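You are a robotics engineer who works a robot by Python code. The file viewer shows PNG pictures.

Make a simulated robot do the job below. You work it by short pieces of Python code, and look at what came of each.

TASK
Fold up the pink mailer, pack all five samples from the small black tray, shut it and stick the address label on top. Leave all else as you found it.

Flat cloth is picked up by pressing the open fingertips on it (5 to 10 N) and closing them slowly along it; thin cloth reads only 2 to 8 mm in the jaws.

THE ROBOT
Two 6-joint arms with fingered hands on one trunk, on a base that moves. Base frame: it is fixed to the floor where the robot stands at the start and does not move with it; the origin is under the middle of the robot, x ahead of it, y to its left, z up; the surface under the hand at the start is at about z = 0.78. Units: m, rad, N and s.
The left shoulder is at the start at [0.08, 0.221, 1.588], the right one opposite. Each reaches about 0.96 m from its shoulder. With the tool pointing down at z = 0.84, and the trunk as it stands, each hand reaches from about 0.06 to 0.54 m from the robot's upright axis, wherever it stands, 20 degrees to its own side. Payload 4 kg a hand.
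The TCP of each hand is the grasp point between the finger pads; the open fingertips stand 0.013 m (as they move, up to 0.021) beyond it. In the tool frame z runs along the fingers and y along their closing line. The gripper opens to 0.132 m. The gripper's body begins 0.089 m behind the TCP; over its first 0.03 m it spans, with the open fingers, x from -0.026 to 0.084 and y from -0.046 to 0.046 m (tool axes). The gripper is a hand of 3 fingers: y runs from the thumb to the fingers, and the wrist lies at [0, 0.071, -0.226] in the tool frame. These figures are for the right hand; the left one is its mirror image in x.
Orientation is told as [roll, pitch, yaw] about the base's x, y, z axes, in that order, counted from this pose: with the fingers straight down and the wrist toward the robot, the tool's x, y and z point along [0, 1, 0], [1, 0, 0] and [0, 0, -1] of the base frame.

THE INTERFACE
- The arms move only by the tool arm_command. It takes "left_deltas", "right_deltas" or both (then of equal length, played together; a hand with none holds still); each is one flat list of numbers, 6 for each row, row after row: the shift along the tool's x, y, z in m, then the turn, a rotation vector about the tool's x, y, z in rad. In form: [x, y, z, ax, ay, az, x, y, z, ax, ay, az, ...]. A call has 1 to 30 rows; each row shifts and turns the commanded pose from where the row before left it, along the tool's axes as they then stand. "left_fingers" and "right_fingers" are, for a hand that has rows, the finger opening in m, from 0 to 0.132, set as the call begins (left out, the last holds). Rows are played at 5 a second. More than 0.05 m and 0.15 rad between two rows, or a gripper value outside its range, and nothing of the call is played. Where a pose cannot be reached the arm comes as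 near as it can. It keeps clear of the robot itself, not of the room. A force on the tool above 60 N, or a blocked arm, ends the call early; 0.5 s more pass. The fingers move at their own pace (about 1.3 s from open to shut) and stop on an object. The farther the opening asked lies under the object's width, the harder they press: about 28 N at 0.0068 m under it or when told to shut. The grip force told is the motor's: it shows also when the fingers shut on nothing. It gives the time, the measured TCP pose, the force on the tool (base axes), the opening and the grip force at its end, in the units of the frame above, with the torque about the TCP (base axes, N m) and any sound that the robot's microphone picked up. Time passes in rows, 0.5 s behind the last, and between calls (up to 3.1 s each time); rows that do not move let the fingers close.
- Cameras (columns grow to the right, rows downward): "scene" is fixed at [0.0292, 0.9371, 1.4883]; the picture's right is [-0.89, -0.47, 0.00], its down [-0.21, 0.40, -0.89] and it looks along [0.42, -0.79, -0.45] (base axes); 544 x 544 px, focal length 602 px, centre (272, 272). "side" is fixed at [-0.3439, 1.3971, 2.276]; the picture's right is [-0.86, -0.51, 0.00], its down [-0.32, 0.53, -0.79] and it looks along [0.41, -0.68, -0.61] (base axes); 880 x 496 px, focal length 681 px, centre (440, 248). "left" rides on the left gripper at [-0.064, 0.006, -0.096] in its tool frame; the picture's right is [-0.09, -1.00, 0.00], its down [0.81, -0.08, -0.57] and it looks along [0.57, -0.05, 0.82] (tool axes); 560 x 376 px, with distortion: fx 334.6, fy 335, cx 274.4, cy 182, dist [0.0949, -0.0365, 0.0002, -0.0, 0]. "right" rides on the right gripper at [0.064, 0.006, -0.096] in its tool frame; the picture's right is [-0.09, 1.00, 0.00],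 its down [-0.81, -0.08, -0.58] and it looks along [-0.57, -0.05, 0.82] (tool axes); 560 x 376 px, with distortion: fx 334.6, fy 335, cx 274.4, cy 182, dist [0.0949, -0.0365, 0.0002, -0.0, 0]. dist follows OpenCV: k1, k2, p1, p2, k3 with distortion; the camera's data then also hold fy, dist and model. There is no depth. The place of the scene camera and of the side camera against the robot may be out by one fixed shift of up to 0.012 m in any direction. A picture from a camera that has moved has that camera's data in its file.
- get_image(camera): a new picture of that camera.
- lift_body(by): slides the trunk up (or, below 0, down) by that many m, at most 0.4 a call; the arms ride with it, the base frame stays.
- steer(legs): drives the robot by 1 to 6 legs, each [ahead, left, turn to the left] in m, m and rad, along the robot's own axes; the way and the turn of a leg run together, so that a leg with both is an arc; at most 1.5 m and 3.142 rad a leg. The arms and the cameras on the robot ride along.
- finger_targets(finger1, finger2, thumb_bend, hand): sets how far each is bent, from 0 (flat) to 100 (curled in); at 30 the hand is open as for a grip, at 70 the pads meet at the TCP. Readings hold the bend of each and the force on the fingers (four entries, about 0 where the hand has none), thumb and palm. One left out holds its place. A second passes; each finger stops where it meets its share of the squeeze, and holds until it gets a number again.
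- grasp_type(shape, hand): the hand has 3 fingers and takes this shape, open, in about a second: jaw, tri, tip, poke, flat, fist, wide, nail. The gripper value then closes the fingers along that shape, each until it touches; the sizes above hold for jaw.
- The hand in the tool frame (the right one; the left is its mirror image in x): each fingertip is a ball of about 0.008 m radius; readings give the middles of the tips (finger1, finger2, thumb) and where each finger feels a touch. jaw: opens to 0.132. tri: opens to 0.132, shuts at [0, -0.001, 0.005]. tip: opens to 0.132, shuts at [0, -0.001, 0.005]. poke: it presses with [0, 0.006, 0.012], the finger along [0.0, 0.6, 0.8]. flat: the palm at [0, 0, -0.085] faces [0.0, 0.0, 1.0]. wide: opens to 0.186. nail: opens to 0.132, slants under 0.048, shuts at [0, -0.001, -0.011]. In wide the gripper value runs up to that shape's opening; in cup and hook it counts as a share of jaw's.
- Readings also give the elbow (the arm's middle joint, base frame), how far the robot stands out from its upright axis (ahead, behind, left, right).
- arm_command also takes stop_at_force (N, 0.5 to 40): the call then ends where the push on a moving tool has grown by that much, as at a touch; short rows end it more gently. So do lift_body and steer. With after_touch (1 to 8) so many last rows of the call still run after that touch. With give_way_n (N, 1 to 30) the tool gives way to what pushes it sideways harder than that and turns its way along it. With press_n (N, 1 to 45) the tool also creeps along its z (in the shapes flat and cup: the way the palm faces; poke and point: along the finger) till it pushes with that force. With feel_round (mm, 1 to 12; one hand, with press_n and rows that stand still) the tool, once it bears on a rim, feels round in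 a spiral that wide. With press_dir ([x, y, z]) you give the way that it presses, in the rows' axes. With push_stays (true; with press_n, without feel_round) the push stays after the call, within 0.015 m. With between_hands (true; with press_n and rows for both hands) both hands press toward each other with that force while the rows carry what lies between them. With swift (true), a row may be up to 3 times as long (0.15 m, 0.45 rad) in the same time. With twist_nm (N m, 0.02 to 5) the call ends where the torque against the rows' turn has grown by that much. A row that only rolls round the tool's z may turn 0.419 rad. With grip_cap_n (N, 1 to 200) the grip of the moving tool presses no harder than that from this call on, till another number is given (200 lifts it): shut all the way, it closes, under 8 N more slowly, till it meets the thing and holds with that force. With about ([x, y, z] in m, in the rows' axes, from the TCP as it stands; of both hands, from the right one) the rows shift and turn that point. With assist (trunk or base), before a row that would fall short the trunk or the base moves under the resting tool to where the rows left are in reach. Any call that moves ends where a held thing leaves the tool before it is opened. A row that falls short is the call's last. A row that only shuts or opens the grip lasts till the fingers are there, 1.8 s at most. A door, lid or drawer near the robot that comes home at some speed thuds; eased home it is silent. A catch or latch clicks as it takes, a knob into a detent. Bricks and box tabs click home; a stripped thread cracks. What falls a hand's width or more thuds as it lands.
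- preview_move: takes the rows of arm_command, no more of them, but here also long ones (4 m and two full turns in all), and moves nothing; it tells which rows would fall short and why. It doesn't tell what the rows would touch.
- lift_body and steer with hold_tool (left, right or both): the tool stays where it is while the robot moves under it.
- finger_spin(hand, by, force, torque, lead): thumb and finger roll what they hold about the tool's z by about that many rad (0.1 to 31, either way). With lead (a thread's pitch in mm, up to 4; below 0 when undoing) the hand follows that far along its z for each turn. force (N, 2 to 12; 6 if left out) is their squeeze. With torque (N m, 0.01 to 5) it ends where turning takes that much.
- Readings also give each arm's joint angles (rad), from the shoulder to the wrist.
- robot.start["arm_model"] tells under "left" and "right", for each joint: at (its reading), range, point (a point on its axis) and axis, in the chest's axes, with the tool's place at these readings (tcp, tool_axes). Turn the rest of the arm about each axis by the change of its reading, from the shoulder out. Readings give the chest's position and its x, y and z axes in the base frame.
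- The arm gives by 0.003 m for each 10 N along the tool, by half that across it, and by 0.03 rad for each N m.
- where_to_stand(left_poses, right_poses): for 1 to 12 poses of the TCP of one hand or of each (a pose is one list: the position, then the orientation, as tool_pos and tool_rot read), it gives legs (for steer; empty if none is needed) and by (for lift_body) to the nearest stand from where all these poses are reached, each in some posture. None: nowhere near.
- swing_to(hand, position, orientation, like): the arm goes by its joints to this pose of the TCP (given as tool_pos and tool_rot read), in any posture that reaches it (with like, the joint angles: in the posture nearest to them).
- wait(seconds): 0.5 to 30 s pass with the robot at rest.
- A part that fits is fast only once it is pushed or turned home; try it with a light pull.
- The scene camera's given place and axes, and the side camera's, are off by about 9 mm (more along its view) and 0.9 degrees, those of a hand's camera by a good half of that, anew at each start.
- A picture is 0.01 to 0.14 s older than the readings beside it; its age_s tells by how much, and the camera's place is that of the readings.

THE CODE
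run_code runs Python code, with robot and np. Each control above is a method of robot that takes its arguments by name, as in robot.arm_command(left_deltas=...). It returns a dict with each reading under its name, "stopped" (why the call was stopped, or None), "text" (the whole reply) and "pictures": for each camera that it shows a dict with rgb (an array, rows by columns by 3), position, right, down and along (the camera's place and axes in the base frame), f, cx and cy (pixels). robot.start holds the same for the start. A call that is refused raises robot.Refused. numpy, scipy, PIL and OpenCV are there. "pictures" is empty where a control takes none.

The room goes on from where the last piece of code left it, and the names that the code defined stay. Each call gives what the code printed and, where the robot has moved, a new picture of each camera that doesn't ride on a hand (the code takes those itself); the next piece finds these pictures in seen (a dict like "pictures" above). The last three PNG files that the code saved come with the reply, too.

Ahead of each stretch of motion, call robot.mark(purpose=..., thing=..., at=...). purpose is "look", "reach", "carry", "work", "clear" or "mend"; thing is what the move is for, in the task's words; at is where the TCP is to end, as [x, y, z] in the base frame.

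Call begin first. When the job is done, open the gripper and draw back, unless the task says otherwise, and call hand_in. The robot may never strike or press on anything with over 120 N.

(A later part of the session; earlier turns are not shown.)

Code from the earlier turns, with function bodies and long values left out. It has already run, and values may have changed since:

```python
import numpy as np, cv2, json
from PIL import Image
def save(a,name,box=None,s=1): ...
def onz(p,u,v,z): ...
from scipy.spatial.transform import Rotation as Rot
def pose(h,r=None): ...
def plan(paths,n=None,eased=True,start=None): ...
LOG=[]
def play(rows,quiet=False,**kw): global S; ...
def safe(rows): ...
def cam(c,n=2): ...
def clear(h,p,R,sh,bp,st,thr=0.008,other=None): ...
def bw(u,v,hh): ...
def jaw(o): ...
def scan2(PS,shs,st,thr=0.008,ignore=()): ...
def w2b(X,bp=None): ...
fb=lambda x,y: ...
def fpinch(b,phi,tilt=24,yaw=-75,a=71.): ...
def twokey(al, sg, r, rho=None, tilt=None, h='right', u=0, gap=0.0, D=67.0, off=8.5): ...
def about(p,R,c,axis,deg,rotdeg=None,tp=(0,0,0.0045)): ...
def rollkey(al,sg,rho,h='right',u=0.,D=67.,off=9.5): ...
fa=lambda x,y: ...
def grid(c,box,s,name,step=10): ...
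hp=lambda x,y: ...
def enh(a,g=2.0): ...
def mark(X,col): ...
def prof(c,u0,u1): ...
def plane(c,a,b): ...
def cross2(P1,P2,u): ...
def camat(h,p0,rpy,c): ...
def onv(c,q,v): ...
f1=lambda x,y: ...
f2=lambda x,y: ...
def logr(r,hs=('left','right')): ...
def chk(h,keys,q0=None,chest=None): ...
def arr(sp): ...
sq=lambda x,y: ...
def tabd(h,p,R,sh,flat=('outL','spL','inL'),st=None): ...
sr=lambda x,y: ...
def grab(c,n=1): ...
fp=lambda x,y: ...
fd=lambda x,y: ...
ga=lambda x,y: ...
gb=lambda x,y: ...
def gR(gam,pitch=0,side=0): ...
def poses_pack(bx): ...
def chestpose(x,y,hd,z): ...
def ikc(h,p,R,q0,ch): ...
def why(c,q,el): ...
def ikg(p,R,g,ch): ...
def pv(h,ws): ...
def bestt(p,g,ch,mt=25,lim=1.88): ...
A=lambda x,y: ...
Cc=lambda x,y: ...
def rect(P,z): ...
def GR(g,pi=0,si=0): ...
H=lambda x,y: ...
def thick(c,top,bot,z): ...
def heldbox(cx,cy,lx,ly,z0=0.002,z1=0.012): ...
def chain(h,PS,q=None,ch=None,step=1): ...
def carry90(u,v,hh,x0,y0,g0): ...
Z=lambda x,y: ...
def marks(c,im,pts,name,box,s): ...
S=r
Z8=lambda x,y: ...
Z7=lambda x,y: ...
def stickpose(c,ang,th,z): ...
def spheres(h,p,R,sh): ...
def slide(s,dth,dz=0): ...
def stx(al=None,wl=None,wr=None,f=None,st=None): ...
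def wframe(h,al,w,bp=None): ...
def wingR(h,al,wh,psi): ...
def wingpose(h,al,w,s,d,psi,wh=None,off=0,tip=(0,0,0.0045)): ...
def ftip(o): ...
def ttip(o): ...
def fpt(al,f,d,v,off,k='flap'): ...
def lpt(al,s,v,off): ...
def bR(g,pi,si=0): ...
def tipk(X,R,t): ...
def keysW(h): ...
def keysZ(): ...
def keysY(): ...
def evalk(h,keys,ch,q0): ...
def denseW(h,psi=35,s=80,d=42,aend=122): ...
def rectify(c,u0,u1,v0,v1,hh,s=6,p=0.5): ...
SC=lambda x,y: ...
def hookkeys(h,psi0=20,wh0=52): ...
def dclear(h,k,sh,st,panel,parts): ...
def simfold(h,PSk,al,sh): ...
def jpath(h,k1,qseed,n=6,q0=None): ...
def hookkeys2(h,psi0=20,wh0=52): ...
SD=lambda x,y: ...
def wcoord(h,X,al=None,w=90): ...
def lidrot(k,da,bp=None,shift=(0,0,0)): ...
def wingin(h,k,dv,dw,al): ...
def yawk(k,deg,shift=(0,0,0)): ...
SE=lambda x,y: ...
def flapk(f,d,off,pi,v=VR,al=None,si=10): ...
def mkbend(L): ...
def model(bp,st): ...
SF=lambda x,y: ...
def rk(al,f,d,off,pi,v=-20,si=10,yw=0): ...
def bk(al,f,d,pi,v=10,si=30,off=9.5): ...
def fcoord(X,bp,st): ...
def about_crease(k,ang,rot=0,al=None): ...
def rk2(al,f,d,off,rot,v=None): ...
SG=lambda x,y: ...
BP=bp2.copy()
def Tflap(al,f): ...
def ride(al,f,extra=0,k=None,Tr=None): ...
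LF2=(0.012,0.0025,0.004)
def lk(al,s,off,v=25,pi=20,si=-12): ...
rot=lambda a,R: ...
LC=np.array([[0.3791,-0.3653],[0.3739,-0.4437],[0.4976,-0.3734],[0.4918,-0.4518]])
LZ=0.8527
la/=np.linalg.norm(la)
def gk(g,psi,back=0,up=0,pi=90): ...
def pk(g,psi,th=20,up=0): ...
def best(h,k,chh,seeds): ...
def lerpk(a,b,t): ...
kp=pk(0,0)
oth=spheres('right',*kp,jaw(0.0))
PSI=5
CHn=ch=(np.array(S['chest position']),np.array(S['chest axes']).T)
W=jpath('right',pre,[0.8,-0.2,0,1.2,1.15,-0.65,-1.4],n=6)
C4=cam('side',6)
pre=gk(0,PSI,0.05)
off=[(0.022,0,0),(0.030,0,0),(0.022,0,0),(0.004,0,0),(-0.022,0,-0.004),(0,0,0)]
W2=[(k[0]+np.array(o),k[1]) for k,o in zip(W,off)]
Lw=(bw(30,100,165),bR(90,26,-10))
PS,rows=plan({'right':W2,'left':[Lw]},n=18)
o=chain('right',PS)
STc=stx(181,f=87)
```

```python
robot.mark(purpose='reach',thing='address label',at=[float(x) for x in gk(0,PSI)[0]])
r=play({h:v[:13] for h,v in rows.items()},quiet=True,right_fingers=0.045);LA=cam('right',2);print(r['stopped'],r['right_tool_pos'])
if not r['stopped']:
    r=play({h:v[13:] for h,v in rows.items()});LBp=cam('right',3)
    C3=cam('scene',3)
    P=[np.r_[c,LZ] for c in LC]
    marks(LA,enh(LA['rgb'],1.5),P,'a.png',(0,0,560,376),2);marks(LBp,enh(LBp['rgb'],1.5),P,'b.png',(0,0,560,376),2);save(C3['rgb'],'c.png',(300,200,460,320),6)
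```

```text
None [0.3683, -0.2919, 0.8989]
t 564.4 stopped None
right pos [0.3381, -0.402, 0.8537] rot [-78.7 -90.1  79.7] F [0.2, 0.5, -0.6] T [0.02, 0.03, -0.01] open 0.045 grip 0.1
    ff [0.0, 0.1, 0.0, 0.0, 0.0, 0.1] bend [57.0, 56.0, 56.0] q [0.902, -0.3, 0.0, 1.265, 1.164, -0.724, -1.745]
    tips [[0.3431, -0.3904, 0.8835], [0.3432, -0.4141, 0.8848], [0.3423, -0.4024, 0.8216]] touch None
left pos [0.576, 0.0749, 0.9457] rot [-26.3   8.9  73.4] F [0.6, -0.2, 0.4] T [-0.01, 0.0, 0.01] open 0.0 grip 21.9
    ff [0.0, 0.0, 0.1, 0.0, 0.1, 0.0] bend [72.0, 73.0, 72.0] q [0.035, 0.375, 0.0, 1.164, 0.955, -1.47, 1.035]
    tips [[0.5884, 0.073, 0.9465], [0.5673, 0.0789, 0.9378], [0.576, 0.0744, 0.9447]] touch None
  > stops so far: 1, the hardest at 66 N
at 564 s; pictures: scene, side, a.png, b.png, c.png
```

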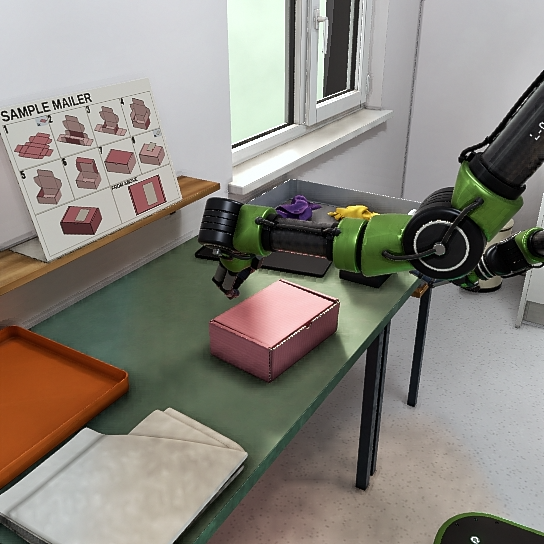

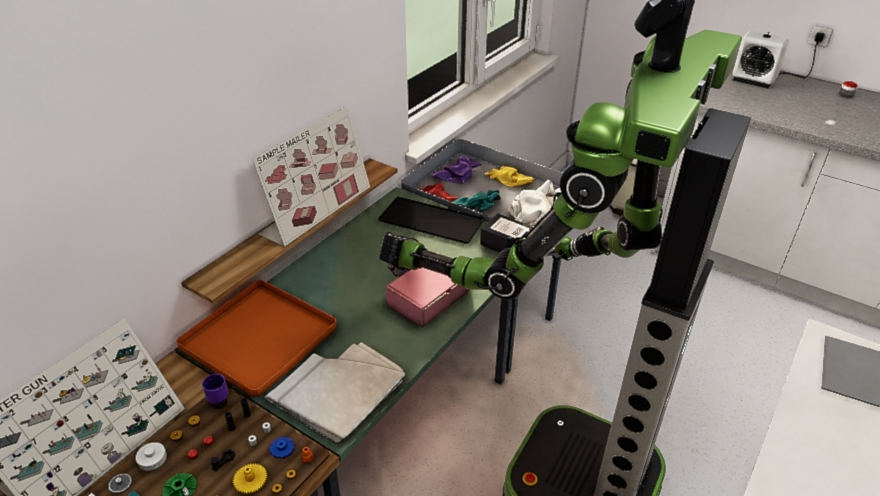

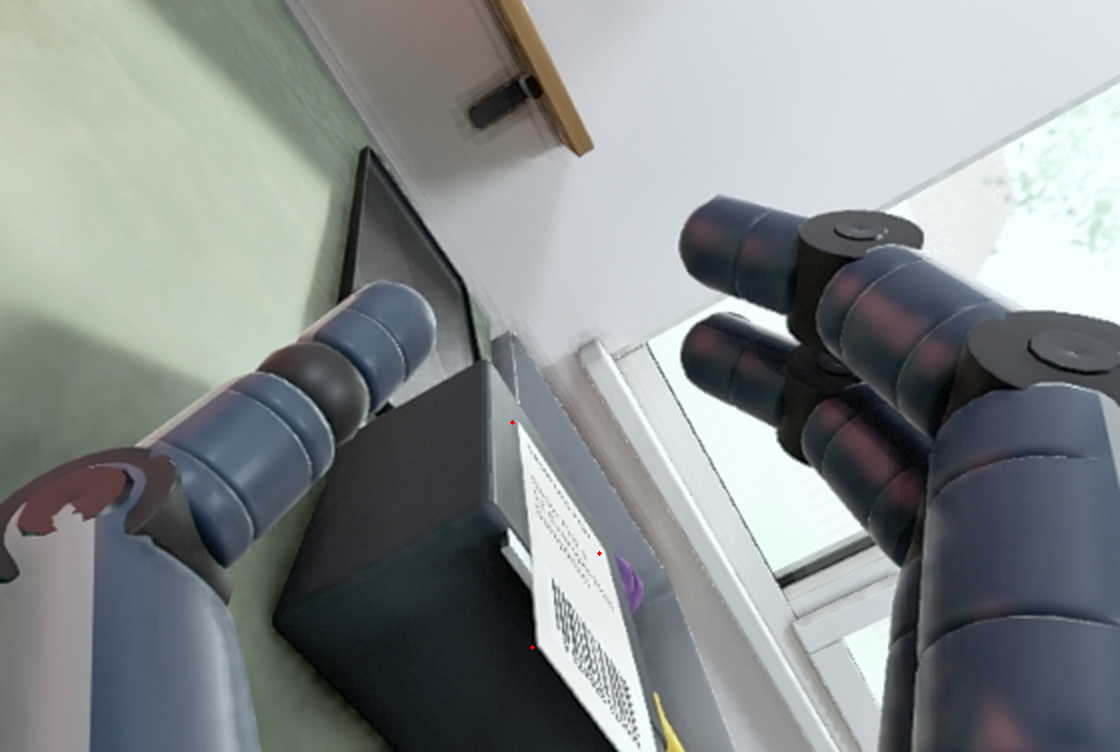

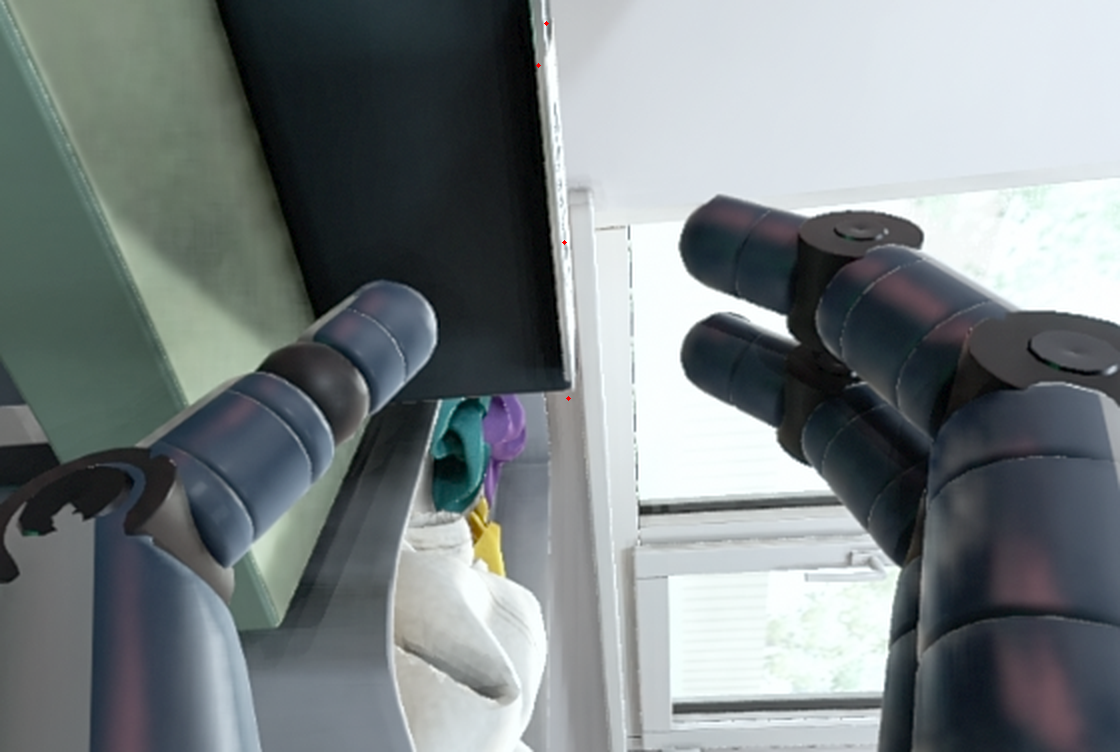

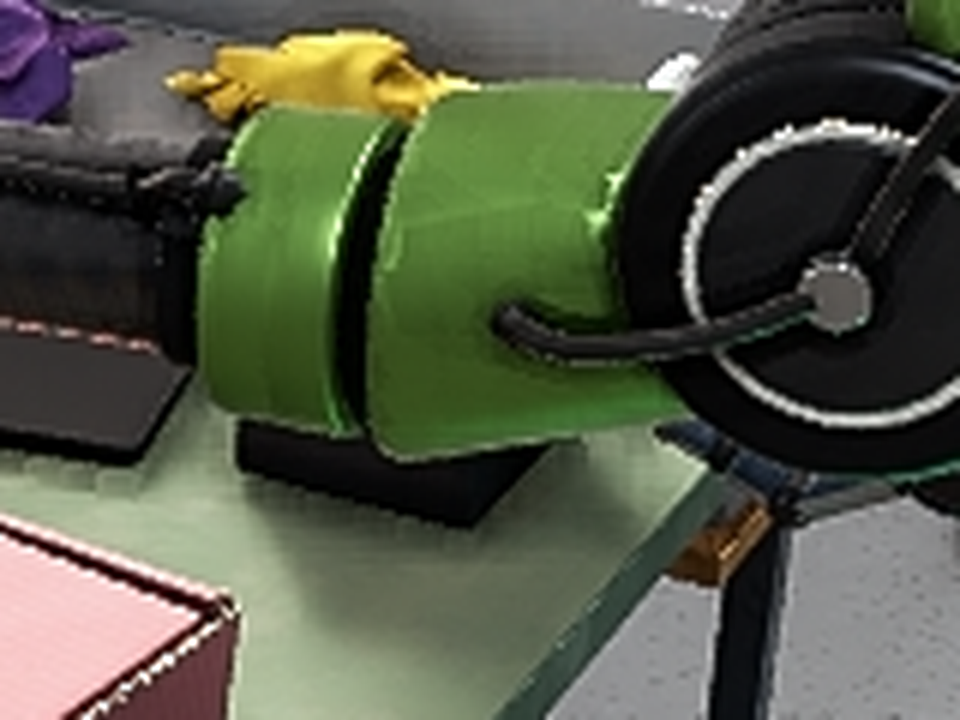

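```python
LZ=0.8537;kg=gk(0,PSI)
sp=spheres('right',*kg,jaw(0.022));print(min((round(c[2]-r,4),round(c[0],3),k) for k,L in sp.items() for c,r in L if c[0]>0.30))
PS,rows=plan({'right':[kg]},n=5);chain('right',PS)
if safe(rows):
    robot.mark(purpose='reach',thing='address label',at=[float(x) for x in kg[0]])
    r=play(rows,right_fingers=0.022);W1=cam('right',2)
    if not r['stopped'] and np.linalg.norm(r['right_contact_force'])<2.5:
        r=play({'right':np.zeros((2,6))},right_fingers=0.0,grip_cap_n=12)
    WR=cam('right',3)
    P=[np.r_[c,LZ] for c in LC]
    marks(W1,enh(W1['rgb'],1.5),P,'a.png',(0,0,560,376),2);marks(WR,enh(WR['rgb'],1.5),P,'b.png',(0,0,560,376),2)
```

```text
(np.float64(0.8045), np.float64(0.343), 'th')
  ik worst row 4 0 q4 1.20 q6 -0.62 q7 -1.64 el 44 -189 | maxstep 0.04 | end 0 q4 1.18 q6 -0.60 q7 -1.63 el 47 -193
t 566.0 stopped None
right pos [0.3869, -0.4047, 0.8529] rot [-129.8  -89.7  131. ] F [0.1, 0.4, 0.4] T [0.02, 0.0, -0.02] open 0.0218 grip 0.0
    ff [0.0, 0.0, 0.0, 0.1, 0.0, 0.0] bend [64.0, 64.0, 64.0] q [0.738, -0.215, 0.0, 1.197, 1.175, -0.606, -1.642]
    tips [[0.3913, -0.3926, 0.8716], [0.3921, -0.4166, 0.8719], [0.3914, -0.4044, 0.8326]] touch None
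  > stops so far: 1, the hardest at 66 N
t 567.7 stopped None
right pos [0.3874, -0.4042, 0.8536] rot [-134.5  -89.6  135.6] F [-0.2, 0.5, 0.7] T [0.0, -0.01, 0.0] open 0.0 grip 12.0
    ff [7.1, 5.3, 0.0, 0.0, 10.1, 0.1] bend [70.0, 70.0, 70.0] q [0.737, -0.213, 0.0, 1.196, 1.176, -0.604, -1.642]
    tips [[0.3913, -0.3924, 0.8613], [0.3928, -0.4169, 0.8617], [0.3911, -0.4043, 0.849]] touch [array([ 0.392 , -0.3921,  0.8558]), array([ 0.3925, -0.4165,  0.8554]), array([ 0.3909, -0.4043,  0.8553])]
  > stops so far: 1, the hardest at 66 N
at 568 s; pictures: scene, side, a.png, b.png
```

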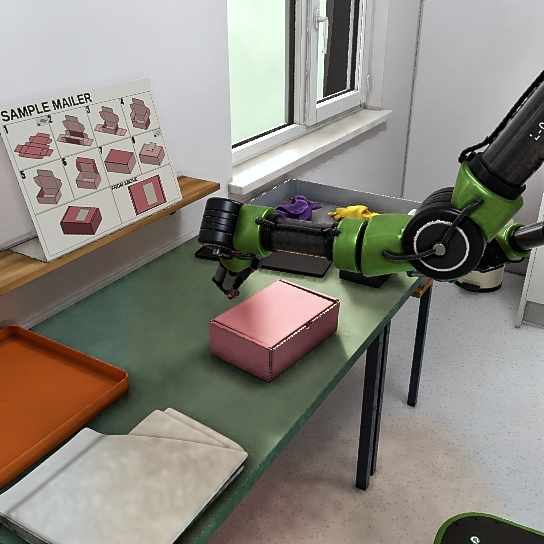

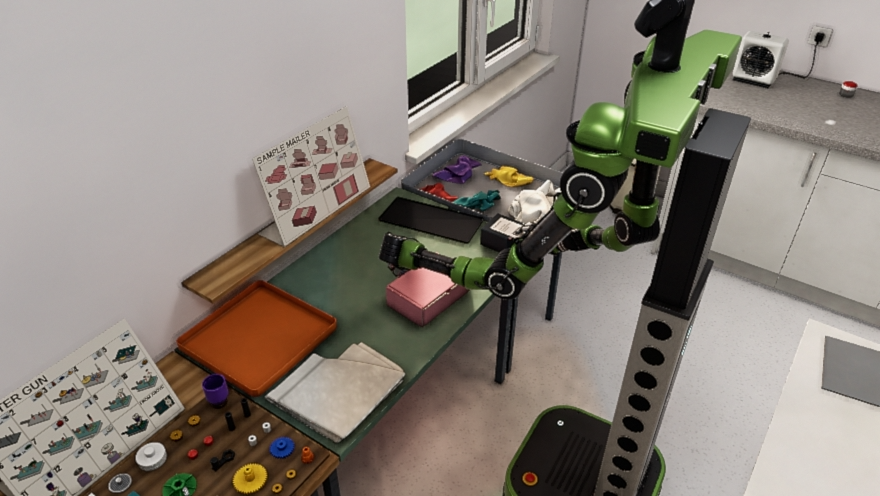

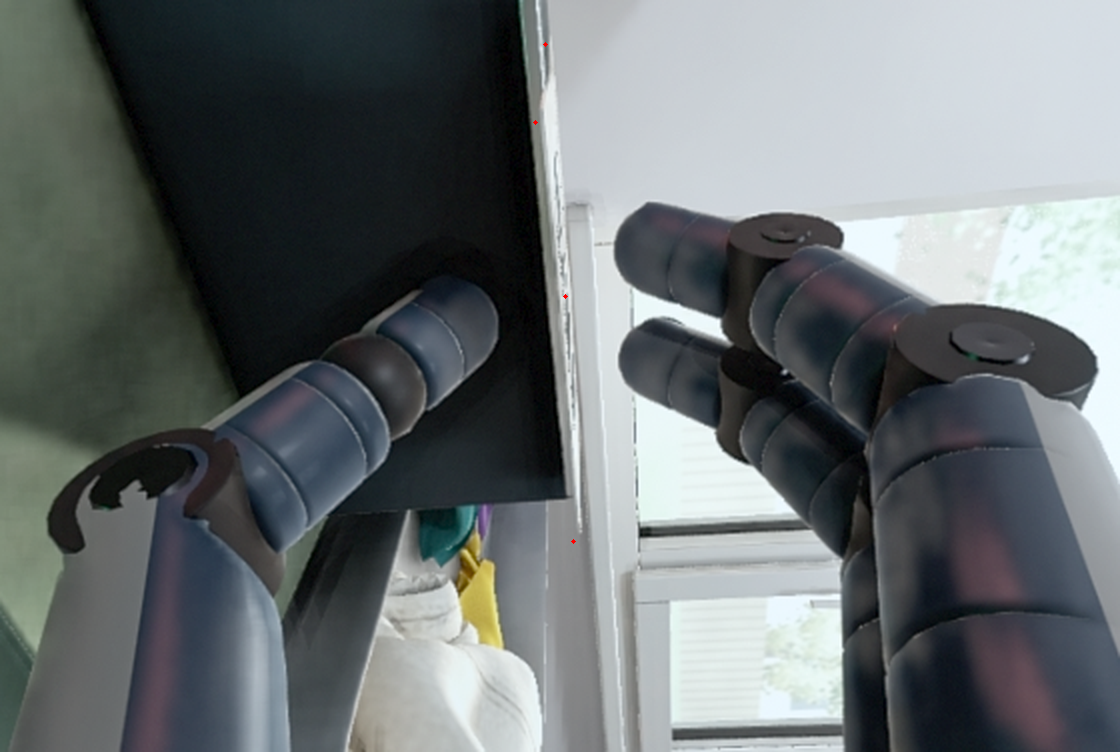

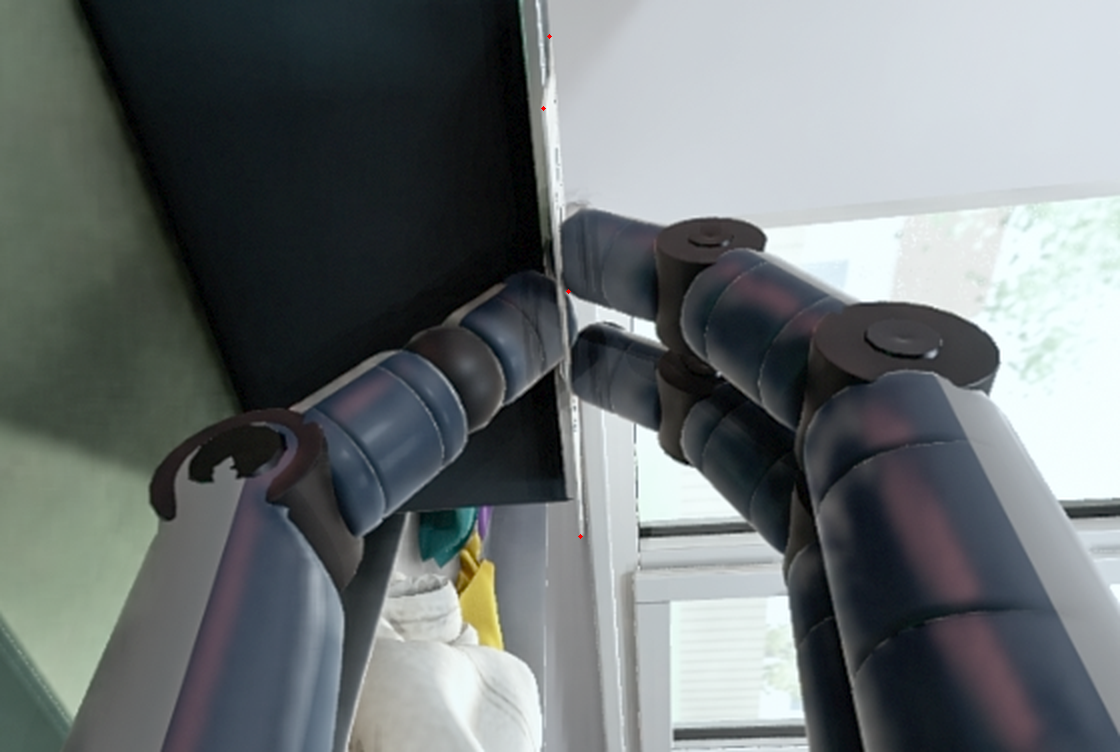

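```python
kG=pose('right');LZ=0.8545
far=np.r_[LC[2:].mean(0),LZ];ly=np.r_[-la[1],la[0],0]
def peel(th,fw=0,up=0):
    Rr=Rot.from_rotvec(ly*np.radians(th)).as_matrix();return (far+Rr@(kG[0]-far)+np.r_[la*fw,up],Rr@kG[1])
w=[peel(6,0.0005,0.001),peel(12,0.001,0.002)]
PS,rows=plan({'right':w},n=5);chain('right',PS);print(np.round(w[-1][0]-kG[0],4))
if safe(rows):
    robot.mark(purpose='work',thing='address label',at=[float(x) for x in w[-1][0]])
    r=play(rows,stop_at_force=7)
    WR=cam('right',3);C4=cam('side',4)
    marks(WR,enh(WR['rgb'],1.5),P,'b.png',(0,0,560,376),2);save(C4['rgb'],'a.png',(470,200,550,264),12)
```

```text
ik worst row 2 0 q4 1.31 q6 -0.64 q7 -1.37 el 36 -184 | maxstep 0.16 | end 0 q4 1.48 q6 -0.77 q7 -1.04 el 25 -179
[ 0.0032 -0.0002  0.0244]
t 569.0 stopped stopped in row 4 (right hand): the force on the tool changed by as much as was asked; the commanded pose now lies on the row's line, as far along as the tool got
right pos [0.3877, -0.4049, 0.8582] rot [  1.8 -86.5  -0.6] F [-0.9, -0.2, -0.9] T [-0.02, 0.03, 0.0] open 0.0 grip 11.6
    ff [5.6, 4.0, 0.0, 0.0, 11.2, 0.0] bend [71.0, 72.0, 70.0] q [0.724, -0.239, 0.0, 1.285, 0.988, -0.632, -1.447]
    tips [[0.3921, -0.393, 0.862], [0.392, -0.4167, 0.8626], [0.3911, -0.4049, 0.8534]] touch [array([ 0.3915, -0.3921,  0.8572]), array([ 0.3926, -0.4155,  0.857 ]), array([ 0.3943, -0.4044,  0.8555])]
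  > stops so far: 1, the hardest at 66 N
  > stopped in row 4 (right hand): the force on the tool changed by as much as was asked; the commanded pose now lies on the row's line, as far along as the tool got
at 569 s; pictures: scene, side, b.png, a.png
```

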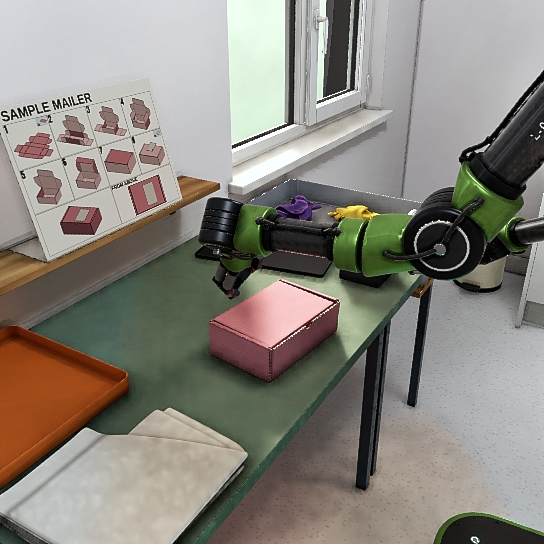

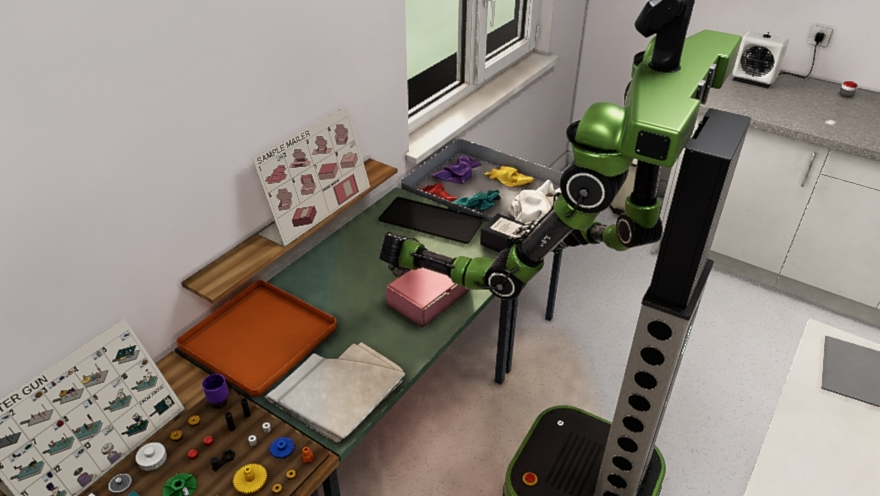

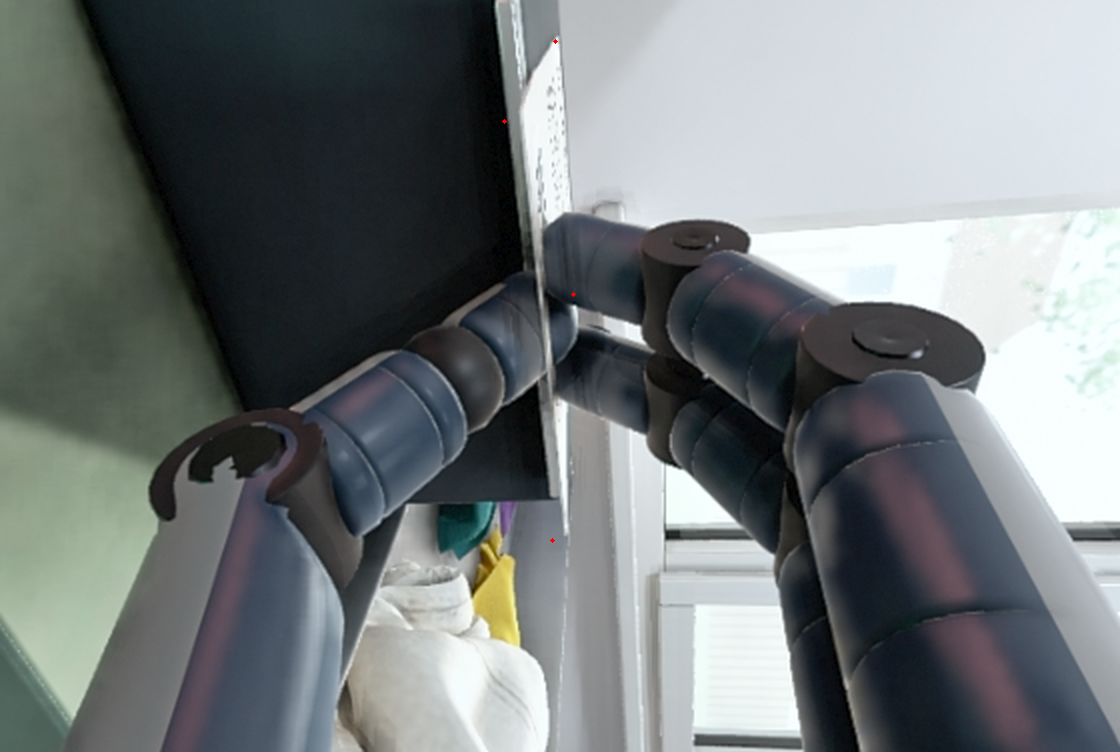

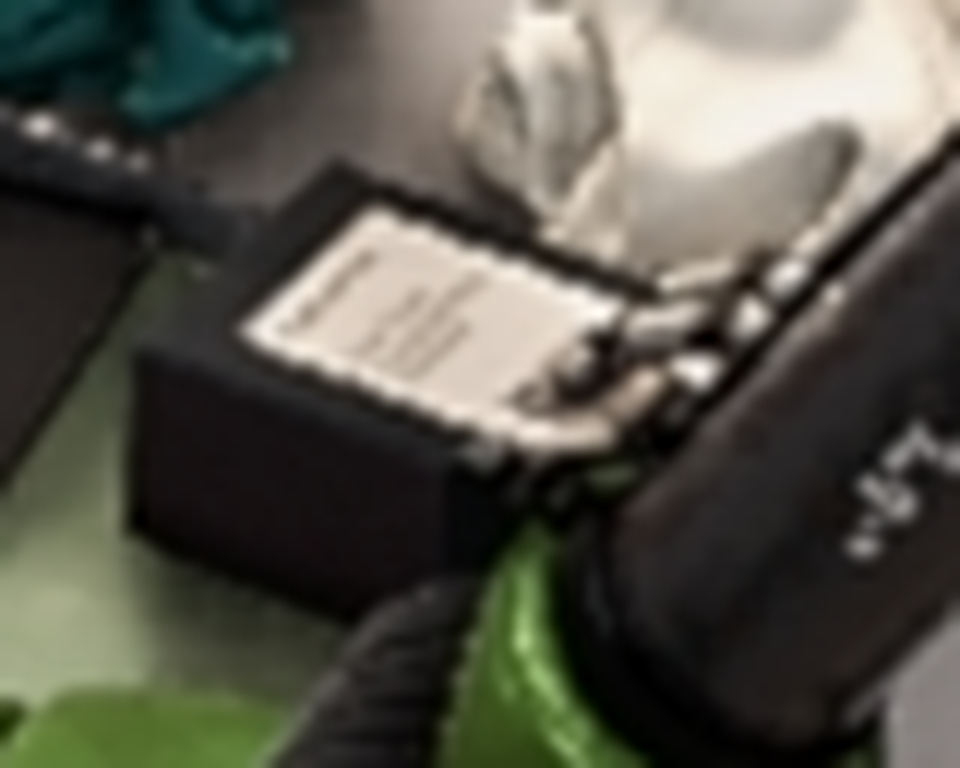

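```python
WR=cam('right',10)
im=np.array(Image.fromarray(enh(WR['rgb'],1.2)).crop((235,0,305,290)).resize((70*12,290*3),Image.BICUBIC))
Image.fromarray(im).save('a.png')
save(enh(LA['rgb'],1.5),'b.png',(220,190,340,376),6)
print([ (l['t'],l['right_tool_pos'],l['right_contact_force']) for l in LOG[-3:]]);print(S['text'])
```

```text
[(566.0, [0.3869, -0.4047, 0.8529], [0.1, 0.4, 0.4]), (567.7, [0.3874, -0.4042, 0.8536], [-0.2, 0.5, 0.7]), (569.0, [0.3877, -0.4049, 0.8582], [-0.9, -0.2, -0.9])]
t: 569.0
left_tool_pos: [0.5756, 0.0747, 0.9457]
left_tool_rot: [-0.458, 0.158, 1.282]
left_contact_force: [-0.5, 0.3, 0.4]
left_wrist_torque: [0.04, 0.01, 0.01]
left_opening: 0.0
left_grip_force: 22.3
left_shape: jaw
left_bend: [72.0, 73.0, 72.0]
left_finger forces: [0.0, 0.0, 0.1, 0.1, 0.0, 0.0]
left_fingertips: [[-0.0116, 0.0016, 0.0045], [0.0119, 0.0025, 0.0026], [0.0003, -0.0003, 0.001]]
left_joint angles: [0.035, 0.374, 0.0, 1.164, 0.955, -1.47, 1.035]
left_elbow: [0.1667, 0.1879, 1.1844]
right_tool_pos: [0.3877, -0.4049, 0.8582]
right_tool_rot: [0.032, -1.51, -0.011]
right_contact_force: [-0.9, -0.2, -0.9]
right_wrist_torque: [-0.02, 0.03, 0.0]
right_opening: 0.0
right_grip_force: 11.6
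right_shape: jaw
right_bend: [71.0, 72.0, 70.0]
right_finger forces: [5.6, 4.0, 0.0, 0.0, 11.2, 0.0]
right_fingertips: [[0.0118, 0.0041, 0.0044], [-0.0119, 0.0047, 0.0038], [-0.0001, -0.0046, 0.0037]]
right_touch: [[0.0127, -0.0008, 0.0041], [-0.0107, -0.0009, 0.0047], [0.0004, -0.0023, 0.0068]]
right_joint angles: [0.724, -0.239, 0.0, 1.285, 0.988, -0.632, -1.447]
right_elbow: [-0.0454, -0.2258, 1.1457]
right joints allow a turn about the tool's z of: [1.745, -0.524]
trunk travel left (down, up): [-0.772, 0.068]
robot x, y, heading: [-0.0839, -0.0432, 0.009]
stands out: [0.698, 0.29, 0.297, 0.422]
chest position: [-0.0827, -0.0408, 1.5199]
chest axes: [[1.0, 0.0033, -0.0018], [-0.0033, 1.0, 0.0002], [0.0018, -0.0002, 1.0]]
stops so far: 1, the hardest at 66 N
stopped in row 4 (right hand): the force on the tool changed by as much as was asked; the commanded pose now lies on the row's line, as far along as the tool got
at 569 s; pictures: a.png, b.png
```

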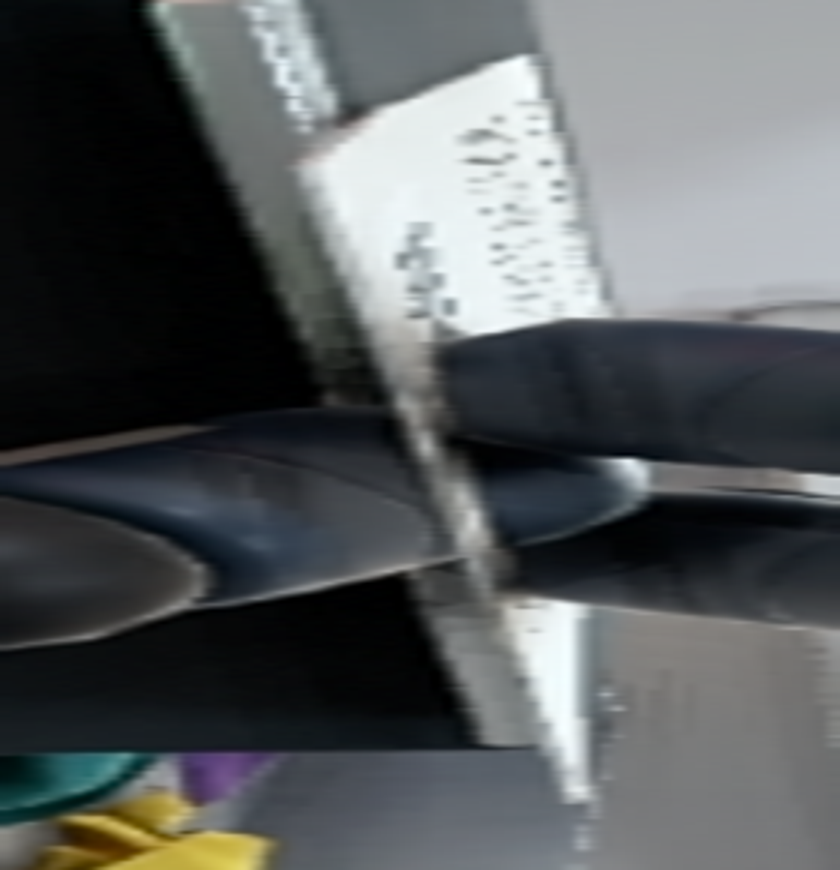

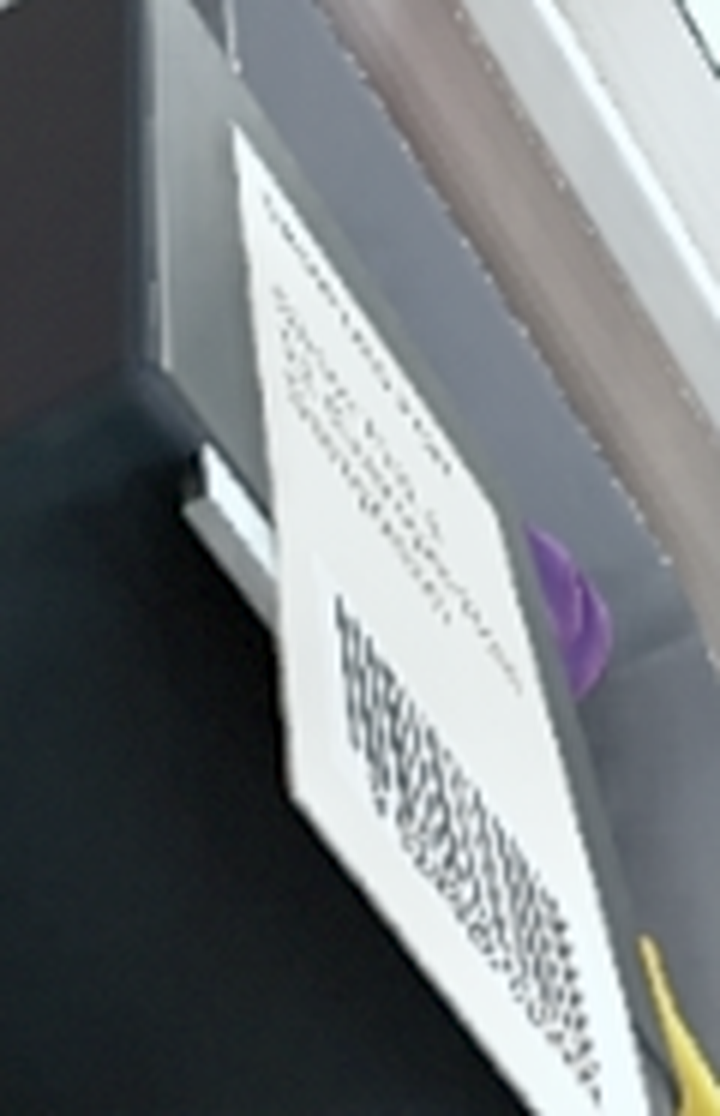

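```python
box=(150,0,330,330)
ims=[np.array(Image.fromarray(enh(c['rgb'],2.0)).crop(box).resize((540,990),Image.BICUBIC)) for c in (LBp,W1,WR)]
Image.fromarray(np.hstack(ims)).save('a.png')
for nm,px in [('bar top front',(220+203/6,190+495/6)),('bar top rear',(220+205/6,190+445/6)),('disp top FL',(220+165/6,190+365/6)),('label FL',(220+295/6,190+795/6)),('label BL',(220+233/6,190+122/6))]:
    print(nm,np.round(onz(LA,px[0]-.5,px[1]-.5,0.853),4))
```

```text
(*obs)
bar top front [ 0.4071 -0.3563  0.853 ]
bar top rear [ 0.4157 -0.3579  0.853 ]
disp top FL [ 0.4206 -0.3508  0.853 ]
label FL [ 0.3816 -0.3681  0.853 ]
label BL [ 0.5063 -0.3788  0.853 ]
at 569 s; pictures: a.png
```

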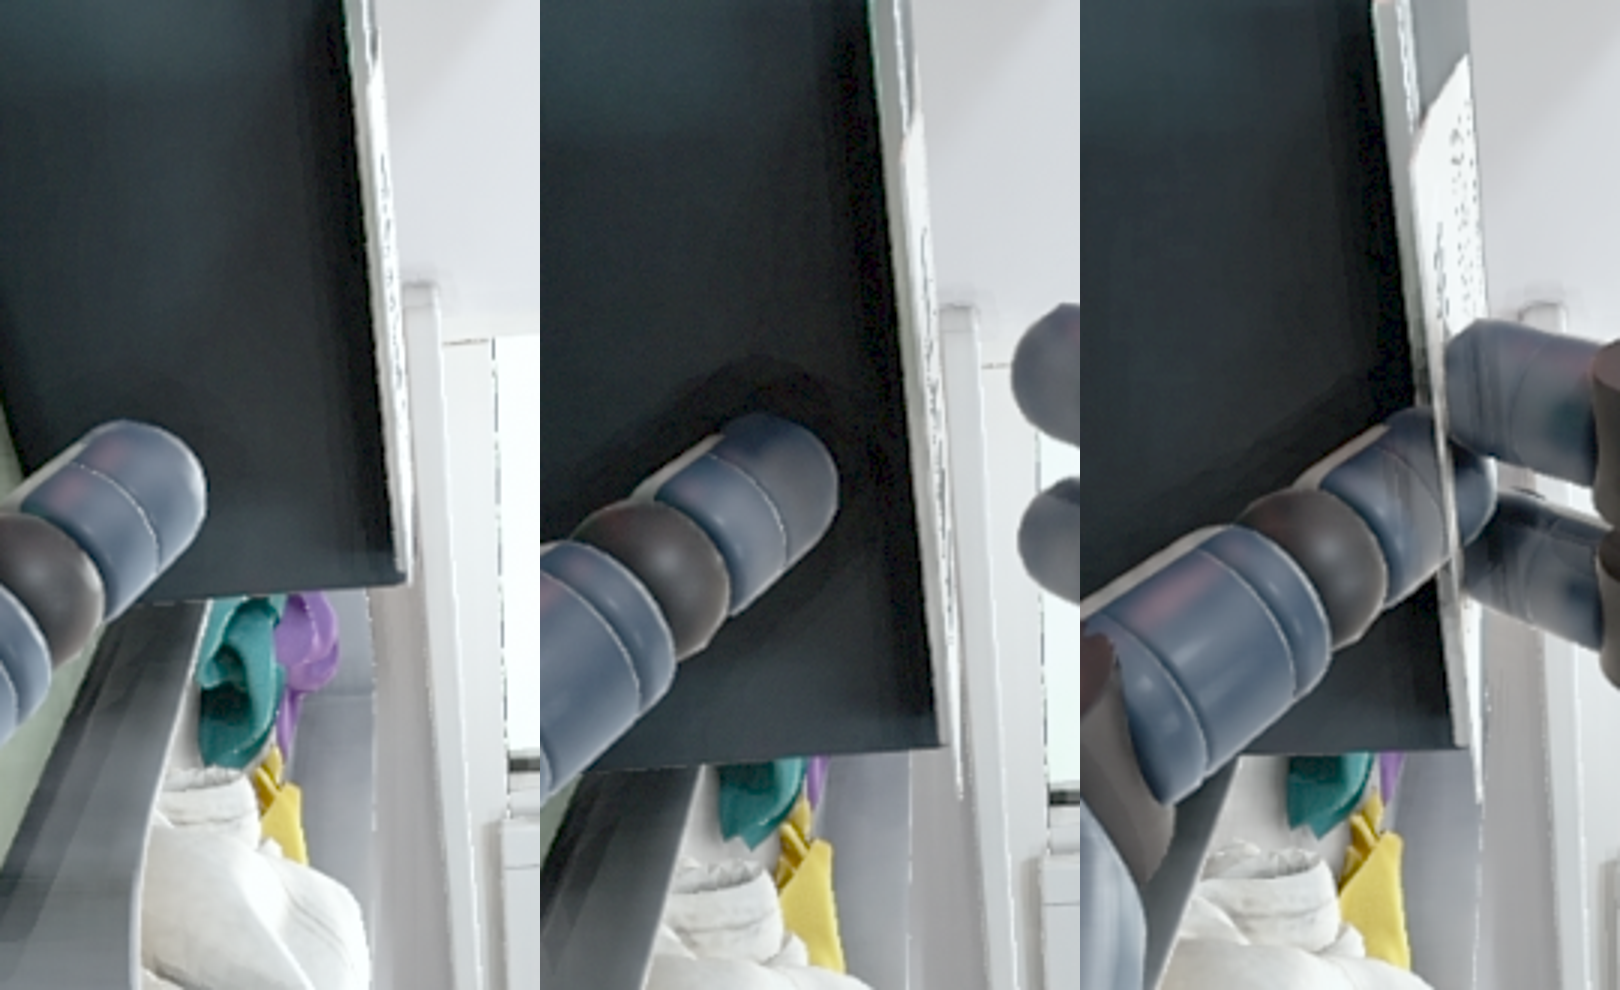

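```python
kL=(kG[0]+[0,0,0.0012],kG[1]);l3=np.r_[la,0]
PS,rows=plan({'right':[kL]},n=2)
robot.mark(purpose='work',thing='address label',at=[float(x) for x in kL[0]-l3*0.02])
r=play(rows,stop_at_force=8);print(r['right_fingertips']);W1=cam('right',2)
k=pose('right');PS,rows=plan({'right':[(k[0]-l3*0.02,k[1])]},n=8,eased=False)
if not r['stopped'] and safe(rows):
    r=play(rows,stop_at_force=9);print(r['right_fingertips'])
WR=cam('right',3);C4=cam('side',4)
marks(W1,enh(W1['rgb'],1.5),P,'a.png',(0,0,560,376),2);marks(WR,enh(WR['rgb'],1.5),P,'b.png',(0,0,560,376),2);save(C4['rgb'],'c.png',(470,200,550,264),12)
```

```text
t 570.0 stopped None
right pos [0.3869, -0.4047, 0.8556] rot [-165.2  -89.4  166.4] F [-2.6, -1.4, 2.7] T [0.0, -0.04, -0.01] open 0.0 grip 12.0
    ff [7.3, 5.6, 0.0, 0.0, 12.8, 0.0] bend [71.0, 71.0, 70.0] q [0.738, -0.215, 0.0, 1.199, 1.183, -0.607, -1.649]
    tips [[0.391, -0.3928, 0.8597], [0.3913, -0.4166, 0.8618], [0.3895, -0.405, 0.8512]] touch [array([ 0.3906, -0.3934,  0.8562]), array([ 0.3911, -0.4148,  0.8552]), array([ 0.3915, -0.4043,  0.8544])]
  > stops so far: 1, the hardest at 66 N
[[0.0118, 0.0041, 0.0044], [-0.012, 0.0061, 0.0042], [-0.0003, -0.0044, 0.0026]]
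t 571.5 stopped stopped in row 5 (right hand): the force on the tool changed by as much as was asked; the commanded pose now lies on the row's line, as far along as the tool got
right pos [0.3867, -0.4044, 0.8558] rot [-160.5  -89.3  161.7] F [3.0, -0.8, 0.4] T [0.04, 0.0, 0.0] open 0.0 grip 11.5
    ff [5.9, 4.2, 0.0, 0.0, 9.6, 0.1] bend [71.0, 71.0, 70.0] q [0.742, -0.218, 0.0, 1.203, 1.185, -0.611, -1.655]
    tips [[0.3917, -0.3925, 0.8616], [0.3911, -0.4161, 0.8606], [0.3911, -0.4041, 0.8516]] touch [array([ 0.3916, -0.3932,  0.8555]), array([ 0.3905, -0.4151,  0.8546]), array([ 0.3902, -0.4045,  0.8546])]
  > stops so far: 1, the hardest at 66 N
  > stopped in row 5 (right hand): the force on the tool changed by as much as was asked; the commanded pose now lies on the row's line, as far along as the tool got
[[0.0118, 0.0058, 0.0053], [-0.0118, 0.0047, 0.0042], [0.0002, -0.0043, 0.0044]]
at 571 s; pictures: scene, side, a.png, b.png, c.png
```

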